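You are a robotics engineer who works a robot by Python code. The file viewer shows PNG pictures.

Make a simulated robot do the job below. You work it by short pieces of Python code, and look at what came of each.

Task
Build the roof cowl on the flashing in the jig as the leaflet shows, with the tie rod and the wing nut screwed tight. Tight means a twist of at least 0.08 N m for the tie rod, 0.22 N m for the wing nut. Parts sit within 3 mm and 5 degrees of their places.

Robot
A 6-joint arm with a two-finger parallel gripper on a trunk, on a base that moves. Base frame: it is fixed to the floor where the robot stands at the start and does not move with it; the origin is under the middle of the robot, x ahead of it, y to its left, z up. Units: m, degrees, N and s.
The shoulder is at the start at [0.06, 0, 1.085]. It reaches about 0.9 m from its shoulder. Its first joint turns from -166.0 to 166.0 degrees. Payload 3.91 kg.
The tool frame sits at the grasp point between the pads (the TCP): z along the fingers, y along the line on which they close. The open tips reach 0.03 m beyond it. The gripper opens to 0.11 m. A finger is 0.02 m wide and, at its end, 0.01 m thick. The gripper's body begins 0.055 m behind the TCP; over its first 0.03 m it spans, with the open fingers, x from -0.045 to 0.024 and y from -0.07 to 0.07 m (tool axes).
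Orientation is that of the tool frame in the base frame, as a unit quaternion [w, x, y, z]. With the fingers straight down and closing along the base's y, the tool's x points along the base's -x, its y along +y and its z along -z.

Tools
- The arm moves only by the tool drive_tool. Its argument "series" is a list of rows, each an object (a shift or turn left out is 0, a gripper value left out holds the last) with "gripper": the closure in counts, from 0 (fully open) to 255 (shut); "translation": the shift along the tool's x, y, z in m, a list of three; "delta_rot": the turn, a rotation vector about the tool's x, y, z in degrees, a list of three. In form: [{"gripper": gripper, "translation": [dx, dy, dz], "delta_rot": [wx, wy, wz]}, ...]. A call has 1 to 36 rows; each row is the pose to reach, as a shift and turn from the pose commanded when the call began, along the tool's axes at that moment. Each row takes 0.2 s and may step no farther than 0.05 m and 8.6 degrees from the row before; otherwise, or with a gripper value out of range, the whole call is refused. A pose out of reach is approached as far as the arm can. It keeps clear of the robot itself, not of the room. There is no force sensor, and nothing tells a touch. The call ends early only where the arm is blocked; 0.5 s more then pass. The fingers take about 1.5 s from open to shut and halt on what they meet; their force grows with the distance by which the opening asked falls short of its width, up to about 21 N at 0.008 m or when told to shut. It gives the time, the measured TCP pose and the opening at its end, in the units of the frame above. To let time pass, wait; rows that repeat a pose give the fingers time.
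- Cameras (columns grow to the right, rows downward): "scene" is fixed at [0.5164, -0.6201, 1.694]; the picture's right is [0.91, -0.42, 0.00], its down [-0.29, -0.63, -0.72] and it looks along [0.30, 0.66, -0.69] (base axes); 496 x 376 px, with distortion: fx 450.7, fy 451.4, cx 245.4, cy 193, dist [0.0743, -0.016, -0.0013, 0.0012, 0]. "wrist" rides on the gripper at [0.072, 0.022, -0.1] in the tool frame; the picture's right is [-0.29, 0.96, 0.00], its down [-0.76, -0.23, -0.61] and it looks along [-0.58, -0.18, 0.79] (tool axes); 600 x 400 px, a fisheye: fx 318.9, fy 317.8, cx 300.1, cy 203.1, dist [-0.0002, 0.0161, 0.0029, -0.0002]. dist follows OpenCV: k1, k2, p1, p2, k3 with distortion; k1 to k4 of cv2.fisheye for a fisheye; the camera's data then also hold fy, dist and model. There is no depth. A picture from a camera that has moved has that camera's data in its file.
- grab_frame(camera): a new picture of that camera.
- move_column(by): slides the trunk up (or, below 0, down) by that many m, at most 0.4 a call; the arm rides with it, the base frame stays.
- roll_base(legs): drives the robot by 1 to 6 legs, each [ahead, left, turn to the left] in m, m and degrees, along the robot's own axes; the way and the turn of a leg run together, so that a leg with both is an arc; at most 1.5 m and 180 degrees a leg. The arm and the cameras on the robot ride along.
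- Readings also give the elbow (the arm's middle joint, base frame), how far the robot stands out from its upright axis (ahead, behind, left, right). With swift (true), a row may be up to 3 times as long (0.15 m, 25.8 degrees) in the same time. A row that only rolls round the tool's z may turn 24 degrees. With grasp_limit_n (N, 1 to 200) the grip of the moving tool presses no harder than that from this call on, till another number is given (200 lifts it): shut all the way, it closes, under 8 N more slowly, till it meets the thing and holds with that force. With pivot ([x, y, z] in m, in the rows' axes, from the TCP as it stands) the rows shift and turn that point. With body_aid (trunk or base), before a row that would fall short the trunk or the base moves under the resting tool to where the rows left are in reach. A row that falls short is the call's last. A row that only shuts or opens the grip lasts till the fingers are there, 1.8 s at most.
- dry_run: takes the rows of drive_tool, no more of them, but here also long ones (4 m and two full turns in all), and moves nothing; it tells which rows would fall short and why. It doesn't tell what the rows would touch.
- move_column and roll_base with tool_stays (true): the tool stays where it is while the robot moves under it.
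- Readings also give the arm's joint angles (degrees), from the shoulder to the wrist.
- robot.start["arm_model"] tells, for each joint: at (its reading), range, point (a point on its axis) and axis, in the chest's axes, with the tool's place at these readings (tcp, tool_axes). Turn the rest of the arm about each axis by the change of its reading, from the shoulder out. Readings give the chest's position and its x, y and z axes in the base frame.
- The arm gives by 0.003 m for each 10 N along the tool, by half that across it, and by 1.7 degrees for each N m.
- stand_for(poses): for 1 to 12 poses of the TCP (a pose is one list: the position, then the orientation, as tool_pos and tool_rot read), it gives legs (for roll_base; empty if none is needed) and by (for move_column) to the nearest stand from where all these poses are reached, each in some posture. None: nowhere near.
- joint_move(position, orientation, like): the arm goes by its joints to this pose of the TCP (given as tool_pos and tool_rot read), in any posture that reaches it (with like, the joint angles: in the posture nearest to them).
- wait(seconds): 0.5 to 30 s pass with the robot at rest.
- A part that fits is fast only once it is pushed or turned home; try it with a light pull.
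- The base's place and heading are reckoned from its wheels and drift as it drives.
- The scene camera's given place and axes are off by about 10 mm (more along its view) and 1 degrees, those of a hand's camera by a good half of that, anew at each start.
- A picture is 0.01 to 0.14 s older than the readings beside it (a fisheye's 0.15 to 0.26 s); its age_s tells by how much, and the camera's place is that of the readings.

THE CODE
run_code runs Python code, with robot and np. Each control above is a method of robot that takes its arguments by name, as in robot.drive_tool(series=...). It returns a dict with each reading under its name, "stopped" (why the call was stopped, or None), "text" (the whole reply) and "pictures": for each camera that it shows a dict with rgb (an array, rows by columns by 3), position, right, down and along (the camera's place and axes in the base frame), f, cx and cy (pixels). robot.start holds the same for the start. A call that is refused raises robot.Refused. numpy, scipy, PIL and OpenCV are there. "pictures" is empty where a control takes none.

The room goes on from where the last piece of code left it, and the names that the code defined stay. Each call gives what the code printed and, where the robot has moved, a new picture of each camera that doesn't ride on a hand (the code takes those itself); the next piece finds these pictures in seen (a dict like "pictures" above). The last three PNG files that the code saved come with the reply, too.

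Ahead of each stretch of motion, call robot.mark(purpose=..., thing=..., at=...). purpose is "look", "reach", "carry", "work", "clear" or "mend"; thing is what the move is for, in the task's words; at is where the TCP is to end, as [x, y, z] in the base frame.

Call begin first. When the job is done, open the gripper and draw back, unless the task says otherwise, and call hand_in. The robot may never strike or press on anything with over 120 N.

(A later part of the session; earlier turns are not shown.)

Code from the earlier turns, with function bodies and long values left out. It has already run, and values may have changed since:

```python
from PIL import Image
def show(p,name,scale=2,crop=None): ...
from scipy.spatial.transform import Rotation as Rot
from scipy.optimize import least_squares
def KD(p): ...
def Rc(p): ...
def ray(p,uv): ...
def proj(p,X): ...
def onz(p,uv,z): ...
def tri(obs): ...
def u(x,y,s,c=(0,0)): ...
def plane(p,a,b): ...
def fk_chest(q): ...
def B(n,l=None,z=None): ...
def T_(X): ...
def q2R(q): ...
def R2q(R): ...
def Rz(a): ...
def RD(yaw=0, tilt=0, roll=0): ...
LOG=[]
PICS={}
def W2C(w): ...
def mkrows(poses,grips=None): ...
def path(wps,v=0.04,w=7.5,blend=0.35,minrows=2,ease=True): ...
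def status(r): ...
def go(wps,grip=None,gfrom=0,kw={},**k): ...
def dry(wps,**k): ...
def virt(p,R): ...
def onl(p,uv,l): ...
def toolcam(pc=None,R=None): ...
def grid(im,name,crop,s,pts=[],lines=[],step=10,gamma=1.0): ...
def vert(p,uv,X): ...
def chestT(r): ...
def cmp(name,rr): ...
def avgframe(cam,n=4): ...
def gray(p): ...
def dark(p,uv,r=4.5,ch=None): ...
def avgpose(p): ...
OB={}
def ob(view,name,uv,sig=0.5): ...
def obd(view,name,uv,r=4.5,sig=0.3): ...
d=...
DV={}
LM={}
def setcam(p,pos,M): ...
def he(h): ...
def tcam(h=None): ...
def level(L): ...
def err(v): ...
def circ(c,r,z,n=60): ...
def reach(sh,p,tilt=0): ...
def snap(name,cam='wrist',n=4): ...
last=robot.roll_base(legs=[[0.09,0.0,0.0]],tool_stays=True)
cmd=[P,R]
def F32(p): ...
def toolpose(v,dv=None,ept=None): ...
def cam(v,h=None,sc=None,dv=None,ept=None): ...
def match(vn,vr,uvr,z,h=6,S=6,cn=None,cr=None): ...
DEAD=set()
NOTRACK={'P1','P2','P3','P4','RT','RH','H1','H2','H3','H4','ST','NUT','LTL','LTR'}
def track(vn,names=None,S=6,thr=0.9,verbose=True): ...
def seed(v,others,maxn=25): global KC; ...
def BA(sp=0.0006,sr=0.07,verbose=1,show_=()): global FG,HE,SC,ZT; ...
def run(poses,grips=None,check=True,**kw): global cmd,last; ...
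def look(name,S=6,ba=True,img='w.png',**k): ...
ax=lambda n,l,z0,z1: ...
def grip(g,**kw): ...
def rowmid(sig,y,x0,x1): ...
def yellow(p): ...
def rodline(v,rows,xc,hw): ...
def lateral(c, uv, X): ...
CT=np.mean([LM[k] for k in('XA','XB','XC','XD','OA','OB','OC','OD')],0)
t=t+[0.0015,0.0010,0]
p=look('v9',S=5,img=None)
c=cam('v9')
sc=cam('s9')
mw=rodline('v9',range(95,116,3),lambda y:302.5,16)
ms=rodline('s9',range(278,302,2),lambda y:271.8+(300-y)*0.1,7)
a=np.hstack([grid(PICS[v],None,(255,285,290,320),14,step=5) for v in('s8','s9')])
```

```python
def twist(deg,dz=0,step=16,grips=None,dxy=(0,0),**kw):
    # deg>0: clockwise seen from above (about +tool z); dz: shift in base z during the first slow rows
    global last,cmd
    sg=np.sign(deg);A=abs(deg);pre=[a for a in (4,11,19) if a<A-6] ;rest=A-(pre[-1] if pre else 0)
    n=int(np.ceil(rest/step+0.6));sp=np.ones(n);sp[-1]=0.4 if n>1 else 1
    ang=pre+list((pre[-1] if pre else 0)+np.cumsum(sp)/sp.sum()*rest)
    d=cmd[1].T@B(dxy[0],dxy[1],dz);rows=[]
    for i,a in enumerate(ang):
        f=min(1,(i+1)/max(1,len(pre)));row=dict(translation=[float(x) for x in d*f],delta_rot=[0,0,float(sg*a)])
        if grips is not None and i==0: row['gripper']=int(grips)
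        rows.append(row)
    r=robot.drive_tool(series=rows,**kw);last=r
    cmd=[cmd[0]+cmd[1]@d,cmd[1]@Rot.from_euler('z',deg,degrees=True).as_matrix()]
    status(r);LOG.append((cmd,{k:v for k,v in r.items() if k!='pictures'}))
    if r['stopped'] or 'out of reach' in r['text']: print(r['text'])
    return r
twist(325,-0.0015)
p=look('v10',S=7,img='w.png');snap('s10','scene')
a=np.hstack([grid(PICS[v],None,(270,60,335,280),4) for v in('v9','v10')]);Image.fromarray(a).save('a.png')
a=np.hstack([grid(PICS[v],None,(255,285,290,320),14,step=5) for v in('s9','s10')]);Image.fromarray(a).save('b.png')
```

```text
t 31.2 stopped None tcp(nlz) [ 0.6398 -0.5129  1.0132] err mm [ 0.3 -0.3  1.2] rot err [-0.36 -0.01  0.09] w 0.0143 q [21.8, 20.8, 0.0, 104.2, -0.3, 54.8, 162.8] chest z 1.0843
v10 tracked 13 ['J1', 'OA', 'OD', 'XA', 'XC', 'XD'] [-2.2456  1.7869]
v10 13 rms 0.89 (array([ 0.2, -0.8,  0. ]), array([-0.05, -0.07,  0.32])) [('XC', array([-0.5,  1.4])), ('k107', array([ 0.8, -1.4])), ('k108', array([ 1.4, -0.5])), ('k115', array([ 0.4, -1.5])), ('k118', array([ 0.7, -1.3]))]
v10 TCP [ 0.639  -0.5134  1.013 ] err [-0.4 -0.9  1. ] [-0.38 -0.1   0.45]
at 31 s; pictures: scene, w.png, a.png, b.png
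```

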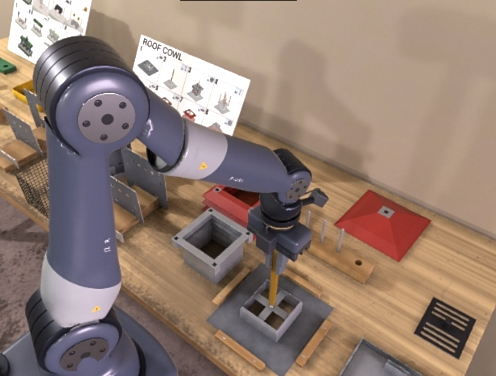

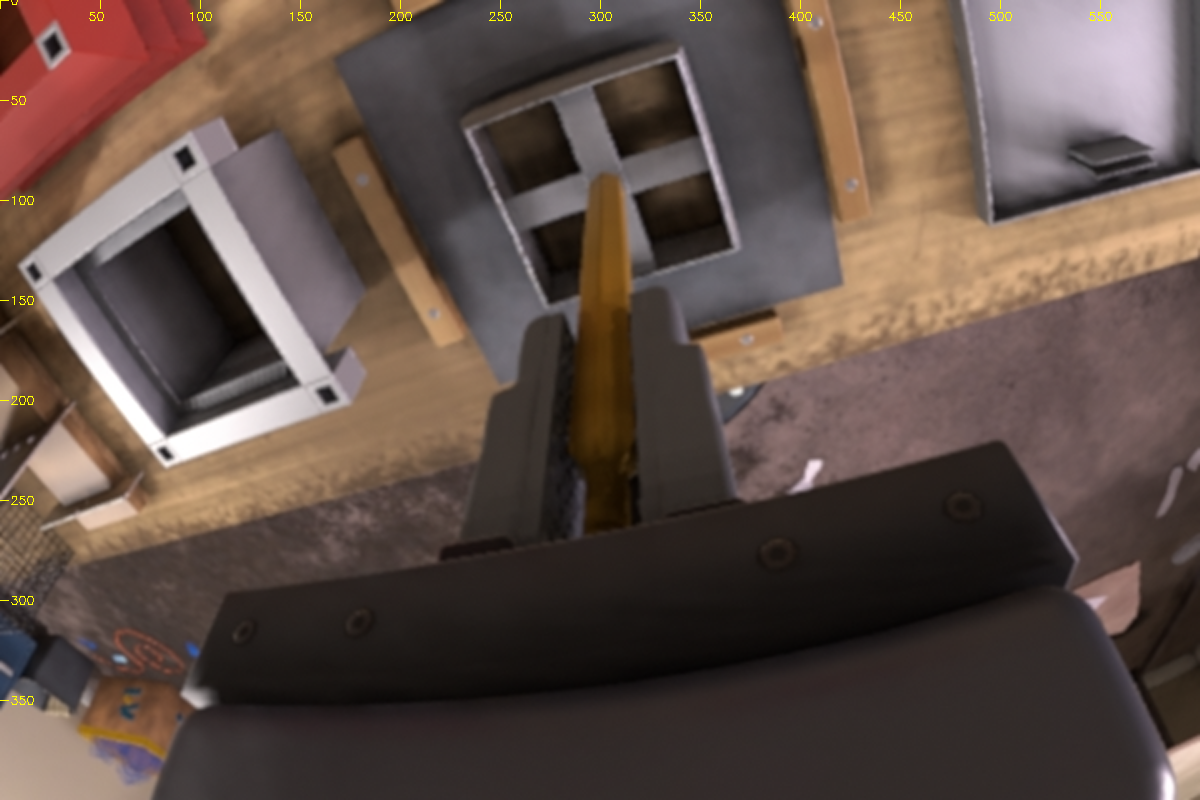

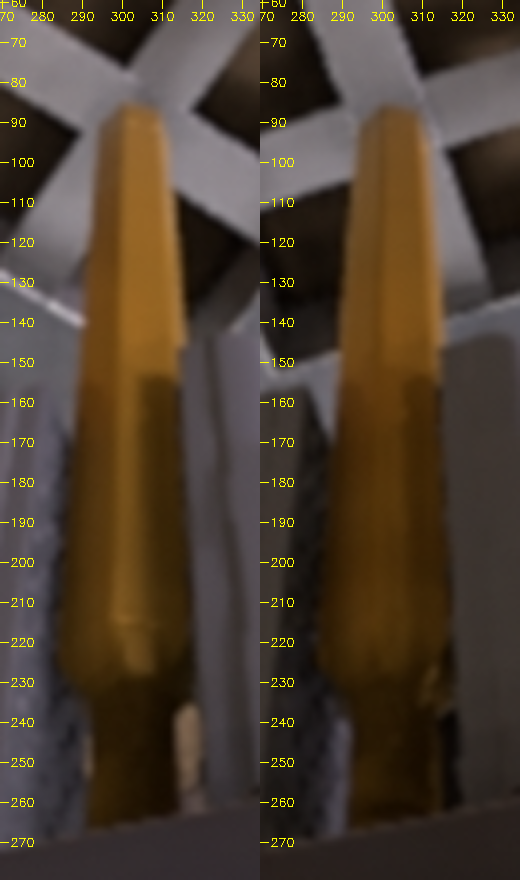

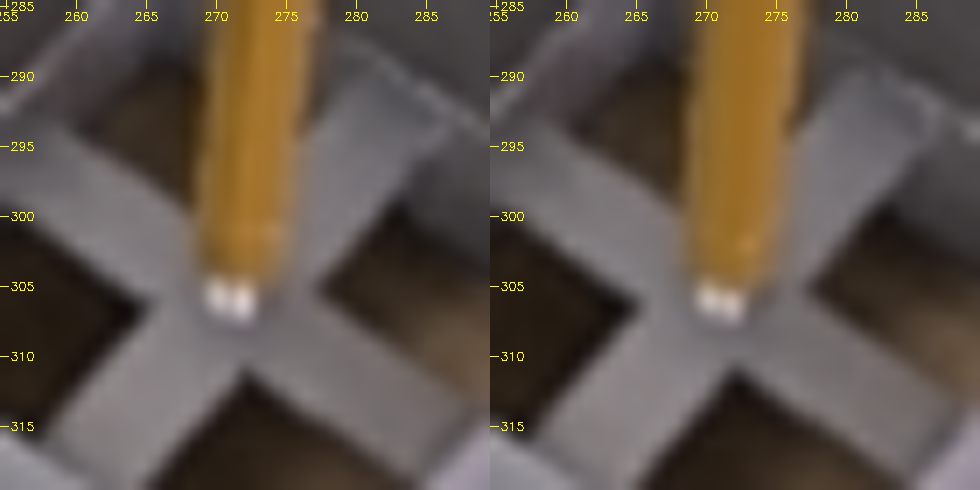

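```python
def relpose(va,vb,z=None,npts=120):
    # camera motion between two nearby wrist views from dense patches on known heights
    ca,cb=cam(va),cam(vb);names=[n for v,n in OB if v==va and n in LM and n not in DEAD and n not in NOTRACK]
    A=[];U=[]
    for n in names:
        m=match(vb,va,OB[(va,n)][0],LM[n][2],h=9,S=4,cn=cb,cr=ca)
        if m and m[1]>0.95: A.append(onz(ca,OB[(va,n)][0],LM[n][2]));U.append(m[0])
    A=np.array(A);U=np.array(U)
    f=lambda d:np.r_[(proj(cam(vb,dv=d),A)-U).ravel()/0.1,d[:3]/0.002,d[3:]/0.005]
    s=least_squares(f,DV.get(vb,np.zeros(6)),loss='soft_l1',x_scale=0.001)
    Pb,Rb=toolpose(vb,s.x);Pa,Ra=toolpose(va)
    print(va,'->',vb,len(A),'pts; moved mm',(T_(Pb-Pa)*1e3).round(2),'deg',np.degrees(T_(Rot.from_matrix(Rb@Ra.T).as_rotvec())).round(2),'rms',np.sqrt((s.fun[:-6]**2).mean()).round(2)*0.1)
    return T_(Pb-Pa),np.degrees(T_(Rot.from_matrix(Rb@Ra.T).as_rotvec()))
for k,q in dict(TA=(326,395),TB=(166,454),TC=(34,272),TD=(184,157),LA=(52,46)).items(): obd('v10',k,u(*q,2),5.5 if k in('TA','TD','LA') else 4)
for k,q in dict(J3=(434,314),J4=(363,180),J7=(818,23),J8=(852,185),FA=(843,286),FC=(335,62)).items(): ob('v10',k,u(*q,2),0.7)
import inspect
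_src_sr=0.07
BA(sr=0.12,verbose=0);track('v10');seed('v10',['w1','v7','v8']);BA(sr=0.12,show_=('v10','v8','v7'));print(T_(toolpose('v10')[0]),err('v10'))
P0=cmd[0].copy()
run([(P0+[0,0,d],cmd[1].copy()) for d in (0.002,0.004)])
snap('v11');relpose('v10','v11')
a=np.hstack([grid(PICS[v],None,(270,60,335,280),4,gamma=0.6) for v in('v10','v11')]);Image.fromarray(a).save('a.png')
```

```text
v10 tracked 21 ['OC'] [0.0158 0.0621]
seeded v10 25
HE mm [ 4.1   0.69 -4.71] deg [0.33 0.75 0.18] +- [0.28 0.19 0.98] [0.04 0.05 0.08] ZT 0.818 0.0012 EPT {0: array([ 0.0005,  0.0013, -0.0022])} FG [0.0099 0.03   0.0008]
v10 70 rms 0.29 (array([-0.1, -0.7, -0.9]), array([0.21, 0.1 , 1.26])) [('k116', array([-1.9,  0.3]))]
v7 75 rms 0.34 (array([-0.6,  0.6, -0.4]), array([-0.  ,  0.08, -0.2 ])) [('k91', array([-2. , -1.1])), ('k140', array([-1.9, -0.6]))]
v8 61 rms 0.3 (array([ 0.7, -0.7, -0.1]), array([-0.03,  0.06, -0.62])) [('k21', array([1.9, 0.1]))]
[ 0.6387 -0.5132  1.0121] (array([-0.0008, -0.0007,  0.0001]), array([-0.1159,  0.0606,  1.3894]))
t 32.0 stopped None tcp(nlz) [ 0.6402 -0.5132  1.0159] err mm [ 0.7 -0.7 -0.1] rot err [-0.24 -0.41  0.33] w 0.0143 q [22.0, 20.6, 0.0, 104.0, 0.0, 55.1, 162.3] chest z 1.0843
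v10 -> v11 68 pts; moved mm [ 0.38 -0.04  2.99] deg [ 0.02 -0.02 -1.43] rms 0.163
at 32 s; pictures: scene, a.png
```

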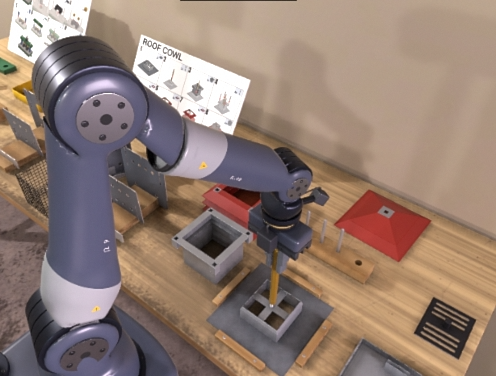

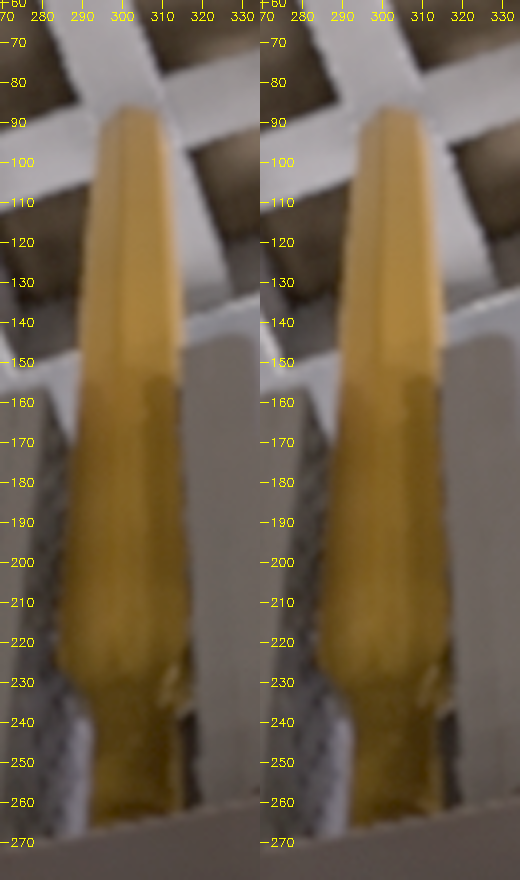

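```python
def settle():
    global last
    last=robot.wait(seconds=0.5)
settle();snap('v12');snap('s12','scene');status(last)
relpose('v11','v12');relpose('v10','v12')
ca,cb=cam('v10'),cam('v12')
track('v12');BA(sr=0.12,verbose=0,show_=('v12',));cb=cam('v12')
for k in ('XA','XC','XD','OA','OC','OD','FA','FC','J1','J3','J4'):
    if ('v10',k) in OB:
        m=match('v12','v10',OB[('v10',k)][0],LM[k][2],h=6);print(k,m and (m[1].round(3),m[3].round(2)))
a=np.hstack([grid(PICS[v],None,(255,285,290,320),14,step=5) for v in('s10','s12')]);Image.fromarray(a).save('b.png')
d=np.clip(128+3*(F32(PICS['s12'])-F32(PICS['s10'])),0,255).astype(np.uint8);grid(d,'a.png',(200,220,345,376),6)
```

```text
t 32.5 stopped None tcp(nlz) [ 0.64   -0.5132  1.0159] err mm [ 0.6 -0.7 -0.1] rot err [-0.24 -0.41  0.33] w 0.0143 q [22.1, 20.5, 0.0, 104.0, 0.1, 55.0, 162.2] chest z 1.0843
Traceback (most recent call last):
  File "code32", line 6, in <module>
    relpose('v11','v12');relpose('v10','v12')
    ~~~~~~~^^^^^^^^^^^^^
  File "code31", line 11, in relpose
    s=least_squares(f,DV.get(vb,np.zeros(6)),loss='soft_l1',x_scale=0.001)
  File "code31", line 10, in <lambda>
    f=lambda d:np.r_[(proj(cam(vb,dv=d),A)-U).ravel()/0.1,d[:3]/0.002,d[3:]/0.005]
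                      ~~~~^^^^^^^^^^^^^^^^
  File "code2", line 23, in proj
    return uv if X.ndim>1 else uv[0]
                               ~~^^^
IndexError: index 0 is out of bounds for axis 0 with size 0
at 32 s; pictures: scene
```

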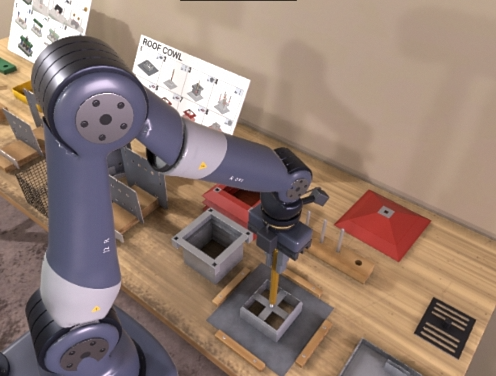

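```python
relpose('v10','v12')
track('v12');BA(sr=0.12,verbose=0,show_=('v12',));cb=cam('v12')
for k in ('XA','XC','XD','OA','OC','OD','FA','FC','J1','J3','J4'):
    if ('v10',k) in OB:
        m=match('v12','v10',OB[('v10',k)][0],LM[k][2],h=6);print(k,m and (m[1].round(3),m[3].round(2)))
a=np.hstack([grid(PICS[v],None,(255,285,290,320),14,step=5) for v in('s10','s12')]);Image.fromarray(a).save('b.png')
d=np.clip(128+3*(F32(PICS['s12'])-F32(PICS['s10'])),0,255).astype(np.uint8);grid(d,'a.png',(200,220,345,376),6)
```

```text
v10 -> v12 69 pts; moved mm [0.38 0.27 3.72] deg [-0.06 -0.53 -1.41] rms 0.17800000000000002
v12 tracked 71 ['FC', 'J1', 'J3', 'J4', 'LA', 'TA', 'TB', 'TD', 'OA', 'OC', 'OD', 'XA', 'XC', 'XD', 'FA', 'J7', 'TC'] [ 0.1174 -0.8281]
v12 71 rms 0.26 (array([-0.4, -0. ,  0. ]), array([-0.02,  0.03, -0.22])) [('k116', array([-1.6,  0.2]))]
XA (np.float32(0.989), array([-0.2 , -0.19]))
XC (np.float32(0.991), array([-0.22, -0.04]))
XD (np.float32(0.994), array([-0.3 , -0.17]))
OA (np.float32(0.989), array([ 0.06, -0.32]))
OC (np.float32(0.986), array([ 0. , -0.1]))
OD (np.float32(0.996), array([-0.11, -0.2 ]))
FA (np.float32(0.999), array([-0.03, -0.08]))
FC (np.float32(0.996), array([0.14, 0.18]))
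J1 (np.float32(0.986), array([ 0.4, -0.2]))
J3 (np.float32(0.989), array([0.26, 0.31]))
J4 (np.float32(0.974), array([-0.12,  0.25]))
at 32 s; pictures: b.png, a.png
```

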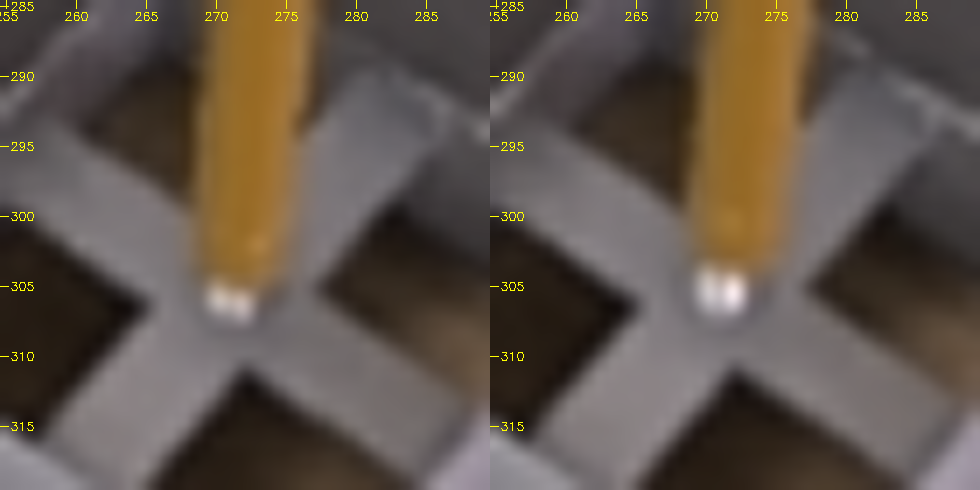

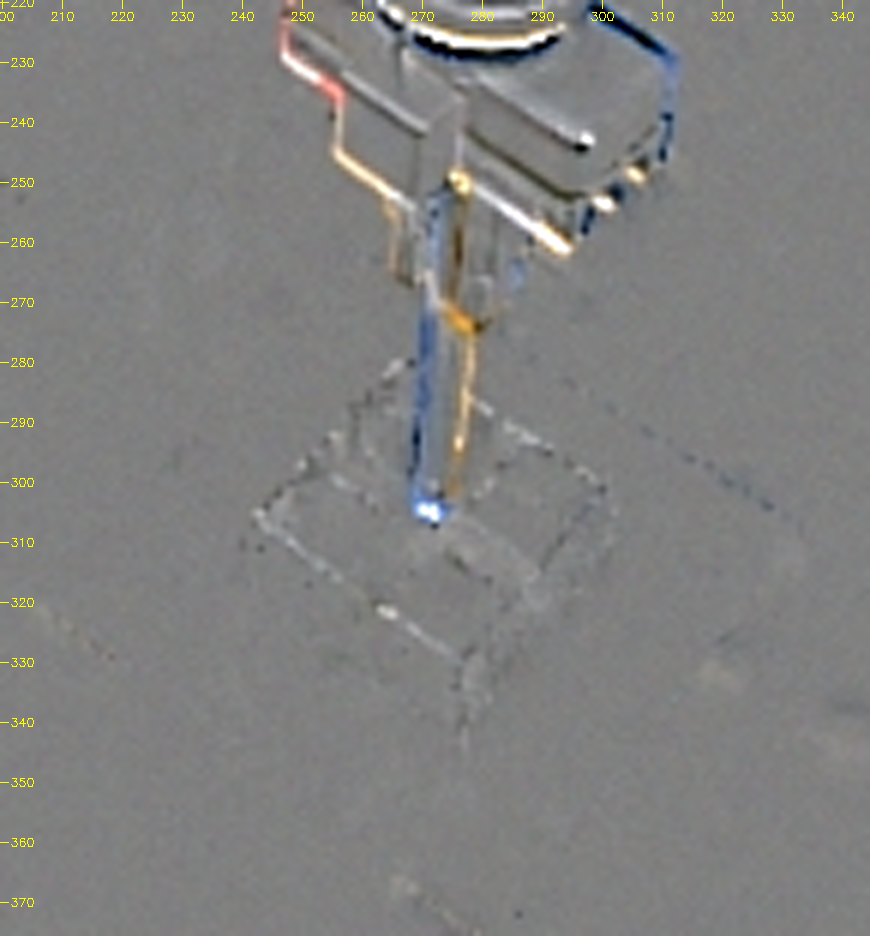

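```python
for v in ('w1','leaf','v1','v2','v3','v5','v7','v8','v9','v10'): PICS[v]['mov']=True
robot.mark(purpose='mend',thing='tie rod',at=list(cmd[0]))
twist(-328,0,step=22)
settle()
def look(name,S=6,ba=True,img='w.png',wait=True,**k):
    if wait: settle()
    p=snap(name);track(name,S=S)
    if ba: BA(verbose=0,show_=(name,),sr=0.12)
    e=err(name);print(name,'TCP',T_(toolpose(name)[0]),'err',(e[0]*1e3).round(1),e[1].round(2))
    if img: grid(p,img,(0,0,600,400),2,step=50)
    return p
p=look('v13',img=None,wait=False);snap('s13','scene');status(last)
def rodoff(vw,vs):
    global CT
    CT=np.mean([LM[k] for k in('XA','XB','XC','XD','OA','OB','OC','OD')],0)
    mw=rodline(vw,range(95,110,2),lambda y:302.5,16);ms=rodline(vs,range(280,302,2),lambda y:271.8+(300-y)*0.1,7)
    for v,m in((vw,mw),(vs,ms)):
        print(v,[float(lateral(cam(v),q[:2],B(CT))[0]) for q in m],lateral(cam(v),m[0,:2],B(CT))[2])
rodoff('v13','s13');print(CT)
a=np.hstack([grid(PICS[v],None,(255,285,290,320),14,step=5) for v in('s12','s13')]);Image.fromarray(a).save('b.png')
```

```text
t 36.5 stopped None tcp(nlz) [ 0.6394 -0.5135  1.0164] err mm [-0.  -1.   0.4] rot err [-0.16 -0.04 -0.04] w 0.0143 q [22.1, 20.7, 0.0, 103.7, -0.1, 55.5, -165.4] chest z 1.0843
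v13 tracked 66 ['FC', 'J1', 'J2', 'J4', 'J5', 'LA', 'TD', 'OA', 'OC', 'OD', 'XA', 'XC', 'XD', 'FA', 'TC'] [-0.3701  0.242 ]
v13 66 rms 0.24 (array([-0.1, -0.2, -0.1]), array([-0.04,  0.03, -0.08])) []
v13 TCP [ 0.639  -0.5137  1.0158] err [-0.5 -1.2 -0.2] [-0.12  0.02 -0.31]
t 37.0 stopped None tcp(nlz) [ 0.6393 -0.5135  1.0164] err mm [-0.2 -1.   0.4] rot err [-0.16 -0.04 -0.27] w 0.0143 q [22.1, 20.7, 0.0, 103.8, -0.1, 55.5, -165.3] chest z 1.0843
v13 [0.24, 0.12, -0.03, -0.16, -0.25, -0.26, -0.22, -0.15] [-0.81 -0.59]
s13 [1.53, 1.95, 1.68, 1.33, 1.41, 1.65, 1.42, 0.83, 0.47, 0.34, 0.97] [ 0.5  -0.87]
[ 0.6387 -0.513   0.8538]
at 37 s; pictures: scene, b.png
```

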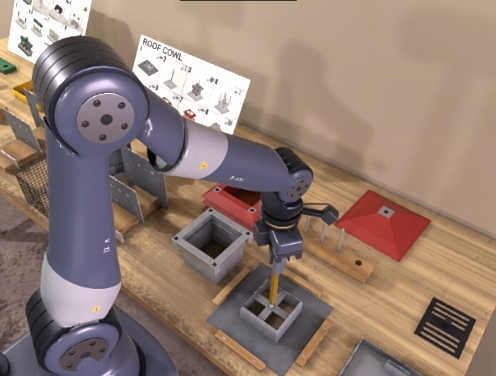

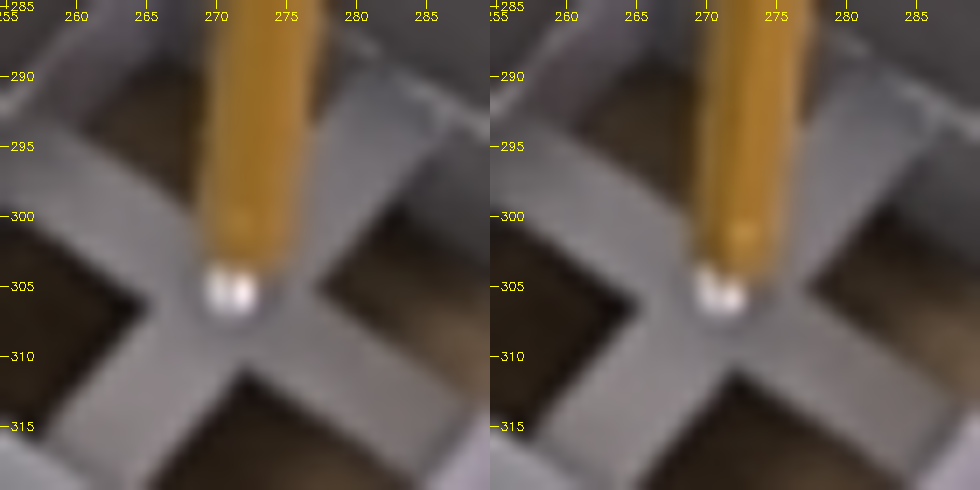

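```python
P0=cmd[0]+B(-0.0006,0.0010,0);R1=cmd[1].copy()
robot.mark(purpose='work',thing='tie rod',at=list(P0-[0,0,0.008]))
run([(P0+[0,0,d],R1) for d in (0,-0.0015,-0.0035,-0.0055,-0.007,-0.008)])
p=look('v14',img=None);snap('s14','scene');status(last);relpose('v13','v14');rodoff('v14','s14')
a=np.hstack([grid(PICS[v],None,(255,285,290,320),14,step=5) for v in('s13','s14')]);Image.fromarray(a).save('b.png')
a=np.hstack([grid(PICS[v],None,(270,60,335,280),4,gamma=0.6) for v in('v13','v14')]);Image.fromarray(a).save('a.png')
```

```text
t 38.3 stopped None tcp(nlz) [ 0.6389 -0.5115  1.0082] err mm [0.  0.  0.2] rot err [-0.32 -0.07 -0.27] w 0.0143 q [21.9, 21.3, 0.0, 104.5, -0.1, 54.0, -165.0] chest z 1.0843
v14 tracked 67 ['FC', 'J1', 'J2', 'J4', 'J5', 'J8', 'LA', 'TD', 'OA', 'OC', 'OD', 'XA', 'XC', 'XD', 'FA', 'TC'] [0.2806 0.2882]
v14 67 rms 0.33 (array([-0.3, -0.2, -0.3]), array([ 0.01, -0.12, -0.13])) []
v14 TCP [ 0.6381 -0.5125  1.0085] err [-0.7 -1.   0.5] [-0.18 -0.22 -0.38]
t 38.8 stopped None tcp(nlz) [ 0.6389 -0.5115  1.0082] err mm [0.  0.  0.2] rot err [-0.32 -0.07 -0.27] w 0.0143 q [21.9, 21.3, 0.0, 104.5, -0.1, 54.0, -165.0] chest z 1.0843
v13 -> v14 66 pts; moved mm [-0.79  1.33 -7.38] deg [-0.09 -0.25 -0.07] rms 0.292
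v14 [0.05, -0.16, -0.25, -0.33, -0.42, -0.33, -0.26, -0.33] [-0.81 -0.59]
s14 [0.69, 0.77, 0.66, 0.18, 0.2, -0.13, 0.21, -0.18, -0.24, -0.47, 0.14] [ 0.5  -0.86]
at 39 s; pictures: scene, b.png, a.png
```

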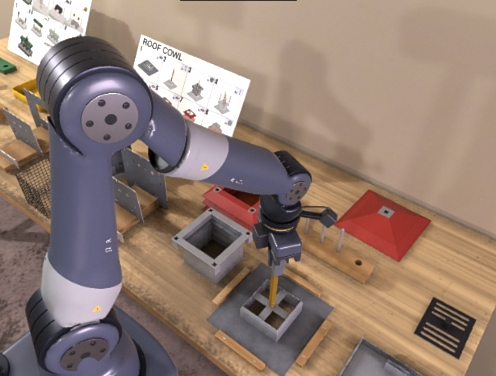

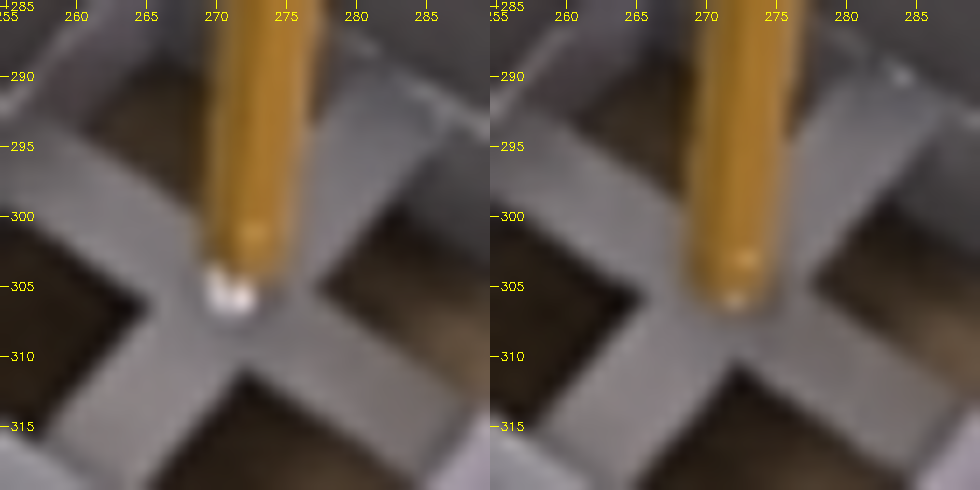

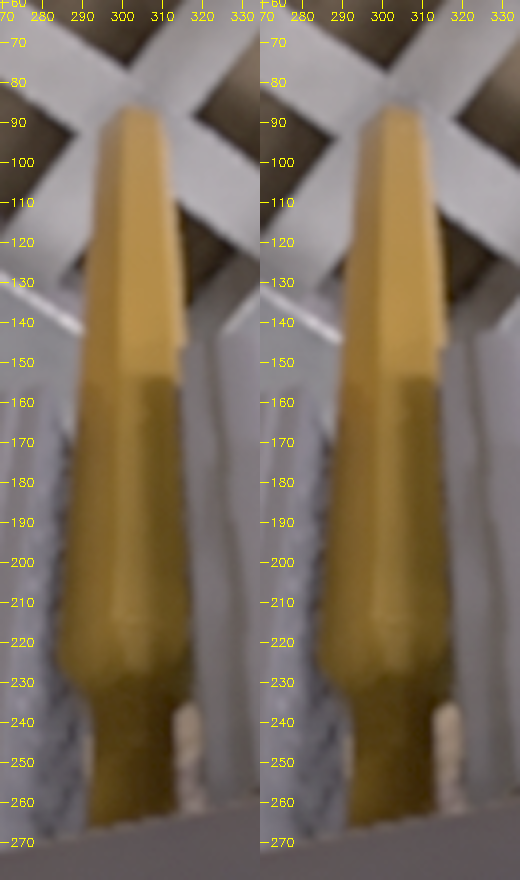

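```python
twist(328,-0.003,step=16)
p=look('v15',img=None);snap('s15','scene');status(last)
a=np.hstack([grid(PICS[v],None,(255,285,290,320),14,step=5) for v in('s14','s15')]);Image.fromarray(a).save('b.png')
a=np.hstack([grid(PICS[v],None,(270,60,335,280),4,gamma=0.6) for v in('v14','v12','v15')]);Image.fromarray(a).save('a.png')
relpose('v12','v15')
```

```text
t 43.8 stopped None tcp(nlz) [ 0.6391 -0.5123  1.0083] err mm [ 0.3 -0.8  3.3] rot err [ 0.    0.   -0.14] w 0.0143 q [22.0, 21.6, 0.0, 104.4, 0.0, 54.1, 162.8] chest z 1.0844
v15 tracked 70 ['FC', 'J1', 'J4', 'J8', 'LA', 'TA', 'TB', 'TD', 'OA', 'OC', 'OD', 'XA', 'XC', 'XD', 'FA', 'J7', 'TC'] [ 0.1549 -0.5697]
v15 70 rms 0.3 (array([-0.5, -0.3,  0.2]), array([ 0.03, -0.06, -0.25])) []
v15 TCP [ 0.6383 -0.5127  1.0077] err [-0.6 -1.2  2.7] [ 0.05 -0.02 -0.42]
t 44.3 stopped None tcp(nlz) [ 0.6391 -0.5123  1.0083] err mm [ 0.3 -0.8  3.3] rot err [ 0.    0.   -0.14] w 0.0143 q [22.0, 21.6, 0.0, 104.4, 0.0, 54.1, 162.8] chest z 1.0844
v12 -> v15 67 pts; moved mm [-1.17  0.35 -8.02] deg [ 0.2   0.34 -0.52] rms 0.35000000000000003
at 44 s; pictures: scene, b.png, a.png
```

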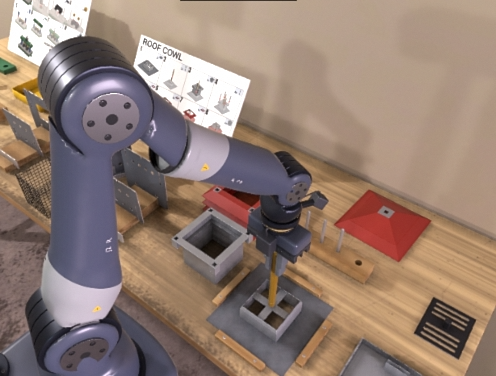

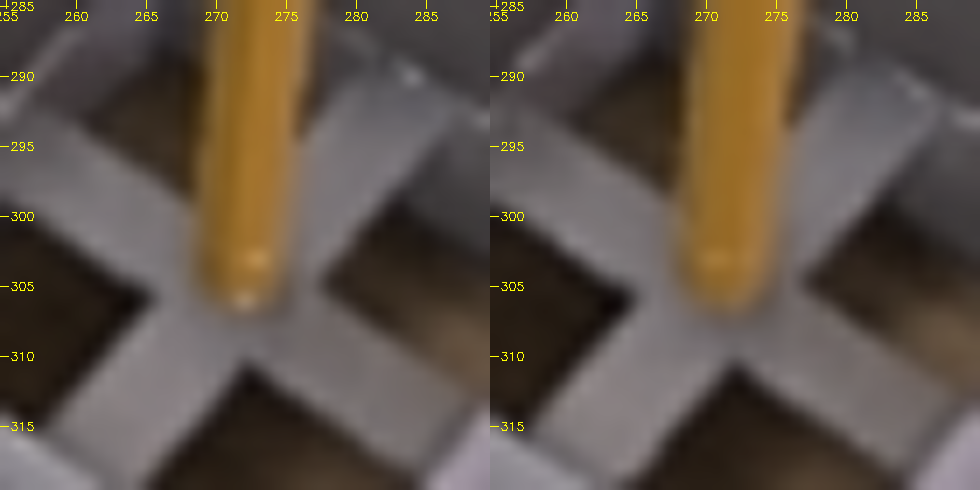

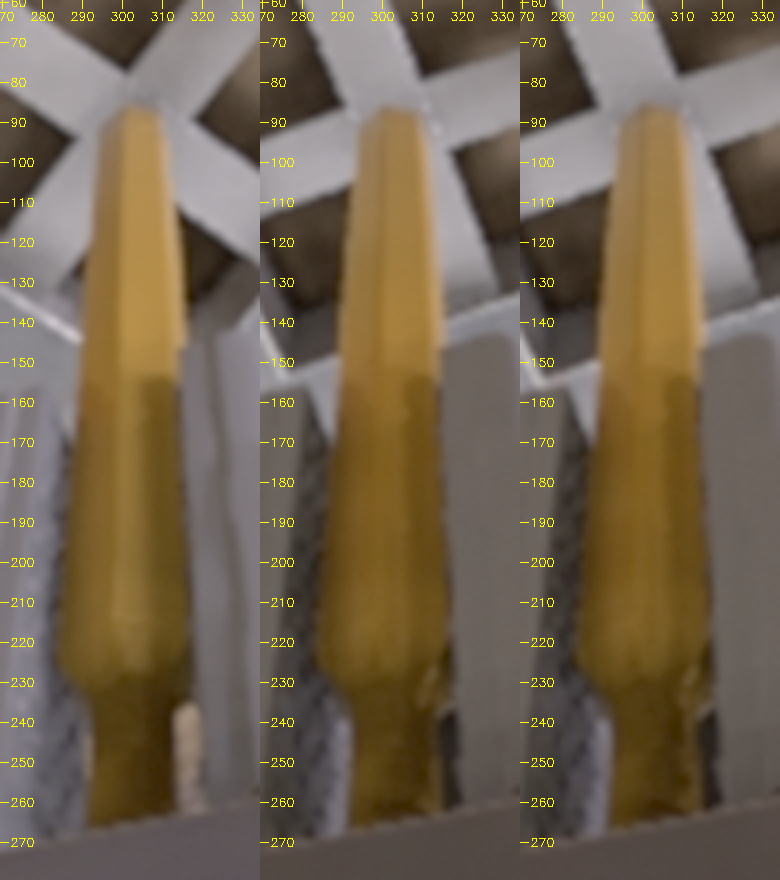

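```python
def rollrows(deg,step):
    A=abs(deg);n=int(np.ceil(A/step+1.0));sp=np.ones(n);sp[0]=0.5;sp[-1]=0.5
    return np.sign(deg)*np.cumsum(sp)/sp.sum()*A
def rewind(deg,gopen,step=23.5):
    global last,cmd
    rows=[dict(gripper=gopen)]+[dict(delta_rot=[0,0,float(-a)]) for a in rollrows(deg,step)]
    r=robot.drive_tool(series=rows);last=r
    cmd=[cmd[0],cmd[1]@Rot.from_euler('z',-deg,degrees=True).as_matrix()];status(r)
    if r['stopped'] or 'out of reach' in r['text']: print(r['text'])
robot.mark(purpose='work',thing='tie rod',at=list(cmd[0]))
rewind(300,W2C(0.026))
p=look('v16',img=None);snap('s16','scene')
a=np.hstack([grid(PICS[v],None,(260,60,345,280),4,gamma=0.6) for v in('v14','v16')]);Image.fromarray(a).save('a.png')
```

```text
t 47.9 stopped None tcp(nlz) [ 0.6408 -0.513   1.0058] err mm [ 2.  -1.5  0.8] rot err [0.08 0.08 0.15] w 0.0256 q [21.9, 21.9, 0.0, 104.5, 0.1, 53.6, -137.4] chest z 1.0843
v16 tracked 60 ['CB', 'FC', 'J1', 'J2', 'J5', 'J6', 'LA', 'LD', 'TD', 'OA', 'OC', 'OD', 'XA', 'XC', 'XD'] [-0.3233 -0.446 ]
v16 60 rms 0.41 (array([-0.4,  0.3, -0.5]), array([ 0.12, -0.03, -0.08])) [('k23', array([-0.6, -1.4]))]
v16 TCP [ 0.6386 -0.513   1.0044] err [-0.3 -1.5 -0.6] [0.16 0.06 0.07]
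at 48 s; pictures: scene, a.png
```

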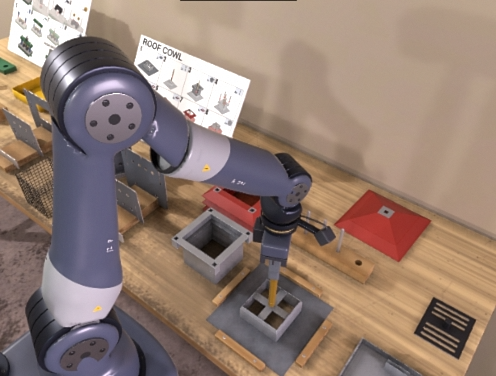

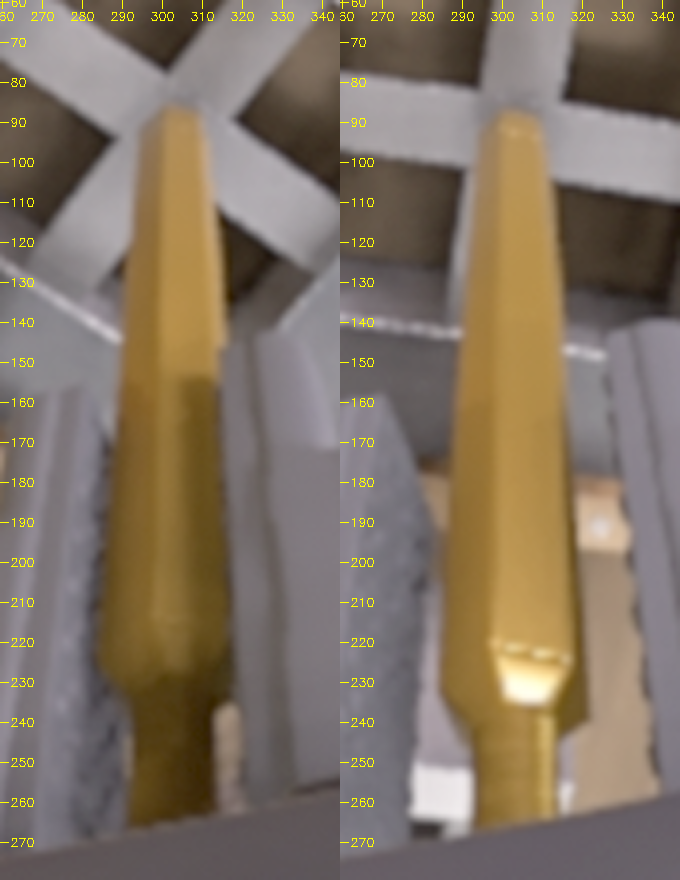

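```python
grip(255)
twist(300,-0.0012,step=16)
p=look('v17',img=None);snap('s17','scene');status(last)
a=np.hstack([grid(PICS[v],None,(260,60,345,280),4,gamma=0.6) for v in('v15','v17')]);Image.fromarray(a).save('a.png')
relpose('v15','v17')
a=np.hstack([grid(PICS[v],None,(235,270,310,345),8,step=5) for v in('s15','s17')]);Image.fromarray(a).save('b.png')
```

```text
t 48.9 stopped None tcp(nlz) [ 0.6396 -0.5123  1.0049] err mm [ 0.7 -0.8 -0.1] rot err [0.08 0.08 0.15] w 0.0145 q [21.9, 21.9, 0.0, 104.7, 0.0, 53.5, -137.5] chest z 1.0843
t 53.7 stopped None tcp(nlz) [ 0.639  -0.5127  1.0026] err mm [ 0.1 -1.2 -1.2] rot err [ 0.    0.   -0.14] w 0.0145 q [22.0, 22.0, 0.0, 104.8, 0.0, 53.3, 162.8] chest z 1.0843
v17 tracked 71 ['FC', 'J1', 'J3', 'J4', 'J8', 'LA', 'TA', 'TB', 'TD', 'OA', 'OC', 'OD', 'XA', 'XC', 'XD', 'FA', 'TC'] [-0.3434 -0.7717]
v17 71 rms 0.3 (array([-0.4, -0.3,  0.8]), array([-0.03, -0.01, -0.24])) []
v17 TCP [ 0.638  -0.5127  1.0033] err [-0.8 -1.2 -0.5] [ 0.02  0.06 -0.32]
t 54.2 stopped None tcp(nlz) [ 0.639  -0.5127  1.0026] err mm [ 0.1 -1.2 -1.2] rot err [ 0.03  0.11 -0.03] w 0.0145 q [22.0, 22.0, 0.0, 104.8, 0.0, 53.3, 162.7] chest z 1.0843
v15 -> v17 67 pts; moved mm [-0.29  0.08 -4.35] deg [-0.04  0.08  0.07] rms 0.17400000000000002
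at 54 s; pictures: scene, a.png, b.png
```

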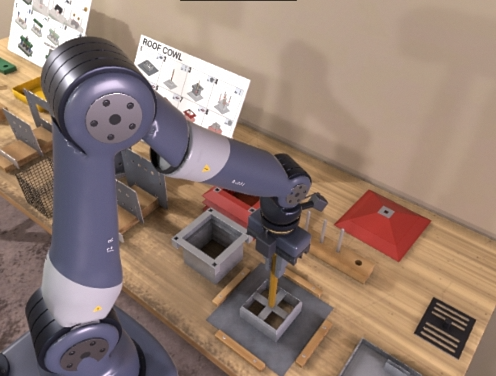

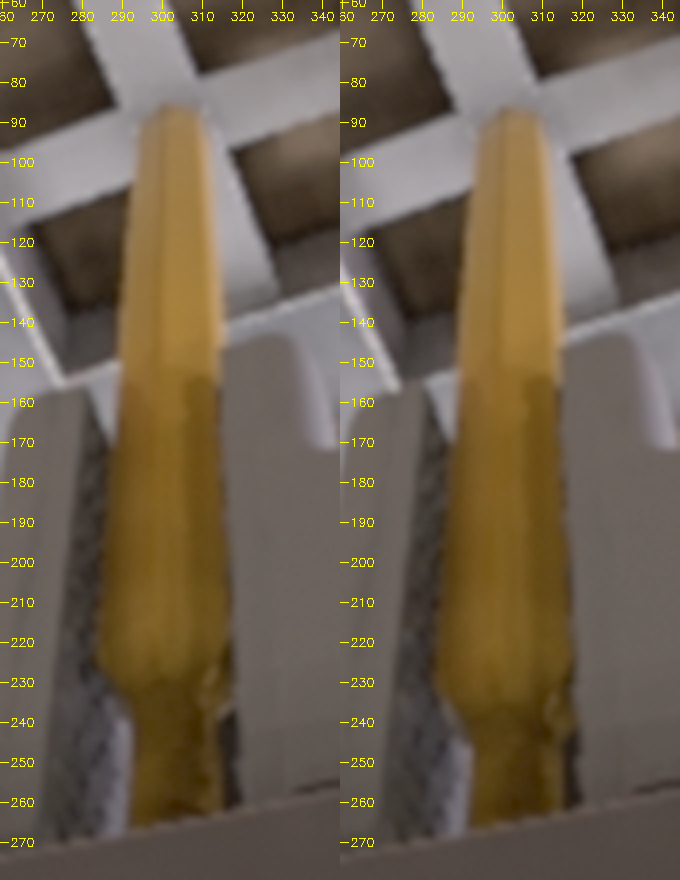

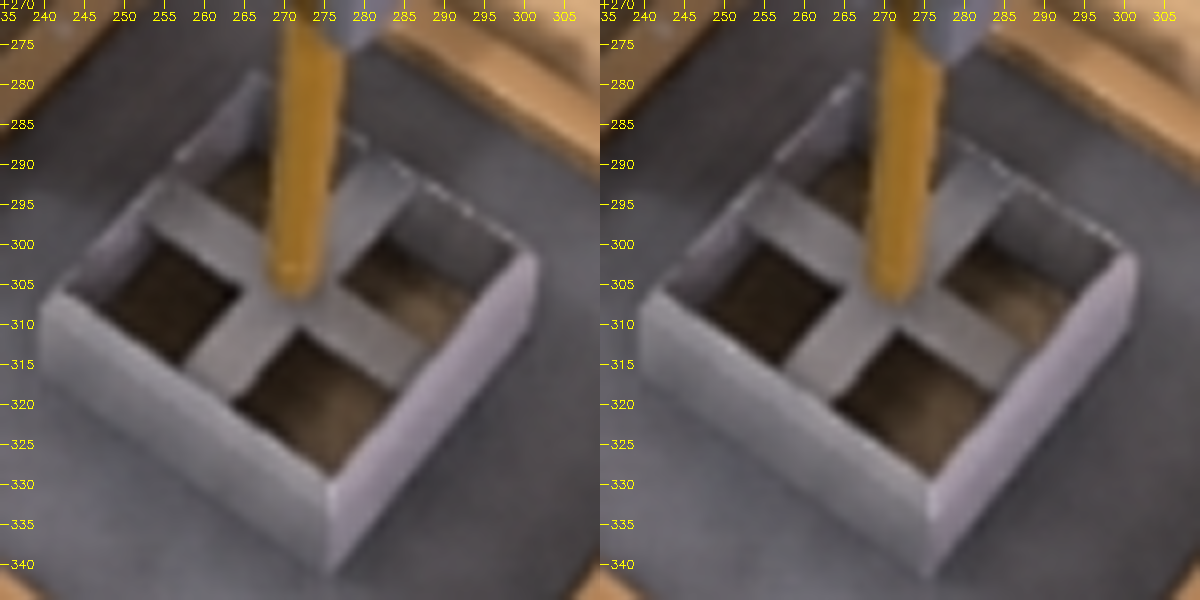

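```python
def flashrot(vs,ref='s15'):
    # planar motion of the flashing between two scene pictures
    c=cam(ref);A=[];U=[]
    for k in('FA','FB','FC','FD','OA','OB','OD','XA','XB','XD'):
        q=proj(c,B(LM[k]));m=match(vs,ref,q,LM[k][2],h=4,S=2)
        if m and m[1]>0.93: A.append(LM[k][:2]-CT[:2]);U.append(T_(onz(c,m[0],LM[k][2]))[:2]-LM[k][:2])
    A=np.array(A);M=np.zeros((2*len(A),3));M[0::2,0]=1;M[1::2,1]=1;M[0::2,2]=-A[:,1];M[1::2,2]=A[:,0]
    x=np.linalg.lstsq(M,np.ravel(U),rcond=None)[0];print('flashing',ref,'->',vs,len(A),'shift mm',(x[:2]*1e3).round(2),'rot',np.degrees(x[2]).round(2));return x
rewind(300,W2C(0.026))
p=look('v18',img=None)
grip(255,grasp_limit_n=12)
twist(300,-0.001,step=15)
p=look('v19',img=None);snap('s19','scene');status(last)
a=np.hstack([grid(PICS[v],None,(260,60,345,280),4,gamma=0.6) for v in('v16','v18','v17','v19')]);Image.fromarray(a).save('a.png')
relpose('v17','v19');flashrot('s17');flashrot('s19');flashrot('s7')
```

```text
t 57.8 stopped None tcp(nlz) [ 0.6396 -0.5116  1.0041] err mm [ 0.7 -0.1  0.3] rot err [0.   0.   0.15] w 0.0256 q [22.0, 22.0, 0.0, 104.7, 0.1, 53.4, -137.7] chest z 1.0843
v18 tracked 59 ['CB', 'FC', 'J1', 'J2', 'J5', 'J6', 'LA', 'LD', 'TD', 'OA', 'OC', 'OD', 'XA', 'XC', 'XD'] [-0.6004  0.4271]
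v18 59 rms 0.42 (array([-0.5, -0.8, -0.2]), array([0.09, 0.04, 0.01])) [('k23', array([-0.8, -1.6])), ('k41', array([-0.7, -1.6]))]
v18 TCP [ 0.6385 -0.5126  1.0036] err [-0.4 -1.1 -0.2] [ 0.14  0.04 -0.07]
t 59.2 stopped None tcp(nlz) [ 0.6393 -0.5136  1.0046] err mm [ 0.4 -2.1  0.8] rot err [ 0.    0.   -0.07] w 0.0146 q [22.0, 22.0, 0.0, 104.5, 0.0, 53.6, -137.4] chest z 1.0844
t 64.2 stopped None tcp(nlz) [ 0.6402 -0.5132  1.0025] err mm [ 1.4 -1.7 -0.3] rot err [0.03 0.11 0.2 ] w 0.0146 q [22.0, 22.1, 0.0, 104.6, 0.1, 53.3, 162.4] chest z 1.0843
v19 tracked 71 ['FC', 'J1', 'J3', 'J4', 'J8', 'LA', 'TA', 'TB', 'TD', 'OA', 'OC', 'OD', 'XA', 'XC', 'XD', 'FA', 'TC'] [-0.0949 -0.9334]
v19 71 rms 0.26 (array([-0.6, -0.1,  0.5]), array([-0.02, -0.03, -0.23])) []
v19 TCP [ 0.6391 -0.5128  1.0033] err [ 0.2 -1.3  0.5] [ 0.07  0.   -0.07]
t 64.7 stopped None tcp(nlz) [ 0.6402 -0.5132  1.0025] err mm [ 1.4 -1.7 -0.3] rot err [0.03 0.11 0.2 ] w 0.0146 q [22.0, 22.1, 0.0, 104.6, 0.1, 53.3, 162.4] chest z 1.0843
v17 -> v19 70 pts; moved mm [ 0.92 -0.2   0.14] deg [ 0.04 -0.07  0.24] rms 0.11299999999999999
flashing s15 -> s17 9 shift mm [-0.59 -0.18] rot 0.06
flashing s15 -> s19 9 shift mm [-0.59 -0.19] rot 0.04
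flashing s15 -> s7 7 shift mm [-1.05 -1.33] rot 0.07
at 65 s; pictures: scene, a.png
```

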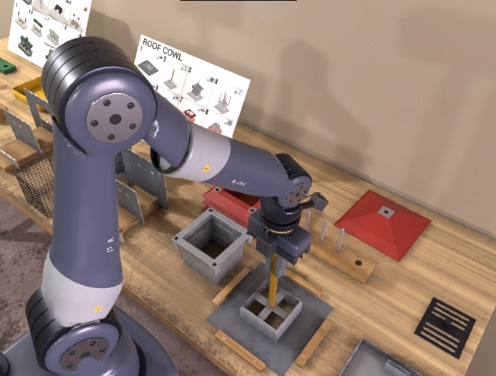

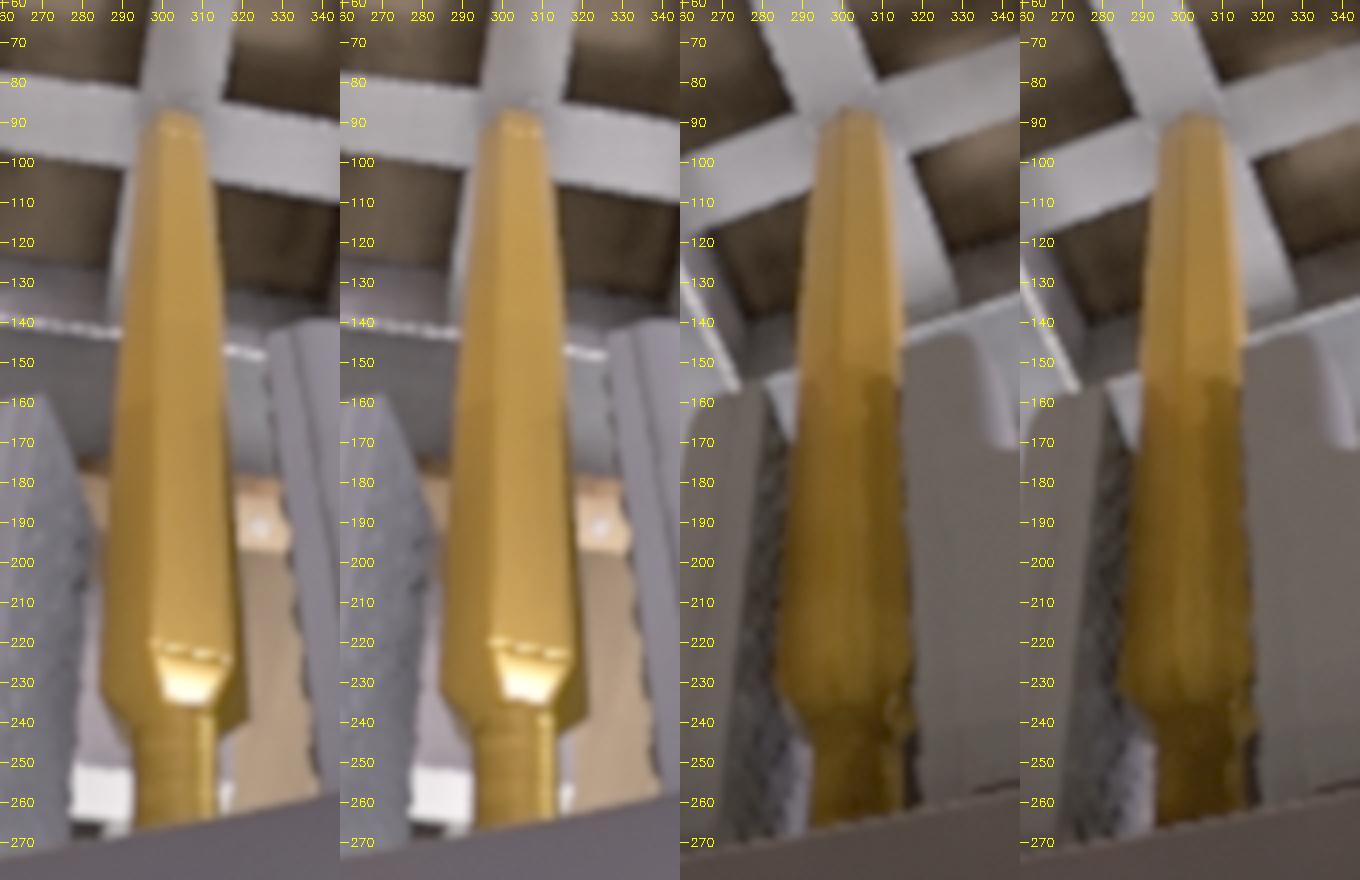

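```python
def rodz(v):
    f=F32(PICS[v])[215:245,295:320,2];w=np.clip(f-f.max()*0.6,0,None);Y,X=np.mgrid[215:245,295:320]
    q=np.array([(X*w).sum(),(Y*w).sum()])/w.sum();return q,T_(vert(cam(v),q,B(CT)))[2]
rewind(300,W2C(0.026))
p=look('v20',img=None)
for v in('v16','v18','v20'): print(v,rodz(v))
relpose('v16','v18');relpose('v18','v20')
grip(255)
twist(300,-0.001,step=15)
p=look('v21',img=None);snap('s21','scene');status(last)
a=np.hstack([grid(PICS[v],None,(260,60,345,280),4,gamma=0.6) for v in('v18','v20','v19','v21')]);Image.fromarray(a).save('a.png')
relpose('v19','v21');flashrot('s21')
```

```text
t 68.4 stopped None tcp(nlz) [ 0.6382 -0.5133  1.0045] err mm [-0.7 -1.8  1.7] rot err [-0.08 -0.08  0.4 ] w 0.0258 q [22.0, 21.8, 0.0, 104.9, -0.1, 53.2, -137.8] chest z 1.0843
v20 tracked 59 ['CB', 'FC', 'J1', 'J2', 'J5', 'J6', 'LA', 'LD', 'TD', 'OA', 'OC', 'OD', 'XA', 'XC', 'XD'] [-0.7988 -0.2482]
v20 59 rms 0.45 (array([-0.6,  0.2, -0.6]), array([ 0.11,  0.07, -0.05])) [('k23', array([-1.1, -1.7])), ('k41', array([-1. , -1.8]))]
v20 TCP [ 0.6376 -0.5127  1.0031] err [-1.2 -1.2  0.3] [0.01 0.01 0.2 ]
v16 (array([306.1167, 231.6181]), np.float64(1.0207650373575055))
v18 (array([306.1263, 231.0023]), np.float64(1.0200378476897458))
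v20 (array([303.5929, 229.4785]), np.float64(1.0187789092587722))
v16 -> v18 56 pts; moved mm [-0.05  0.05 -0.7 ] deg [ 0.05  0.02 -0.15] rms 0.13999999999999999
v18 -> v20 56 pts; moved mm [-1.01 -0.01 -0.5 ] deg [-0.15 -0.04  0.24] rms 0.129
t 69.9 stopped None tcp(nlz) [ 0.6386 -0.5114  1.0028] err mm [-0.2  0.1 -0. ] rot err [0.   0.   0.26] w 0.0149 q [21.9, 21.9, 0.0, 105.0, 0.0, 53.1, -137.6] chest z 1.0843
t 74.9 stopped None tcp(nlz) [ 0.638  -0.5133  1.0009] err mm [-0.9 -1.8 -0.9] rot err [-0.03 -0.11 -0.03] w 0.0149 q [22.0, 22.0, 0.0, 105.1, 0.0, 52.9, 162.5] chest z 1.0843
v21 tracked 70 ['FC', 'J1', 'J3', 'J4', 'LA', 'TA', 'TB', 'TD', 'OA', 'OC', 'OD', 'XA', 'XC', 'XD', 'FA', 'TC'] [ 0.2885 -0.5543]
v21 70 rms 0.27 (array([0. , 0.3, 0.7]), array([ 0.01,  0.04, -0.12])) [('FC', array([ 0.3, -1.4]))]
v21 TCP [ 0.6375 -0.5125  1.0018] err [-1.4 -1.   0. ] [ 0.   -0.01 -0.13]
t 75.4 stopped None tcp(nlz) [ 0.638  -0.5133  1.0009] err mm [-0.9 -1.8 -0.9] rot err [-0.03 -0.11 -0.03] w 0.0149 q [22.0, 22.0, 0.0, 105.1, 0.0, 52.9, 162.6] chest z 1.0843
v19 -> v21 68 pts; moved mm [-1.69  0.4  -1.57] deg [-0.07  0.01 -0.07] rms 0.15800000000000003
flashing s15 -> s21 9 shift mm [-1.02 -0.16] rot 0.14
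at 75 s; pictures: scene, a.png
```

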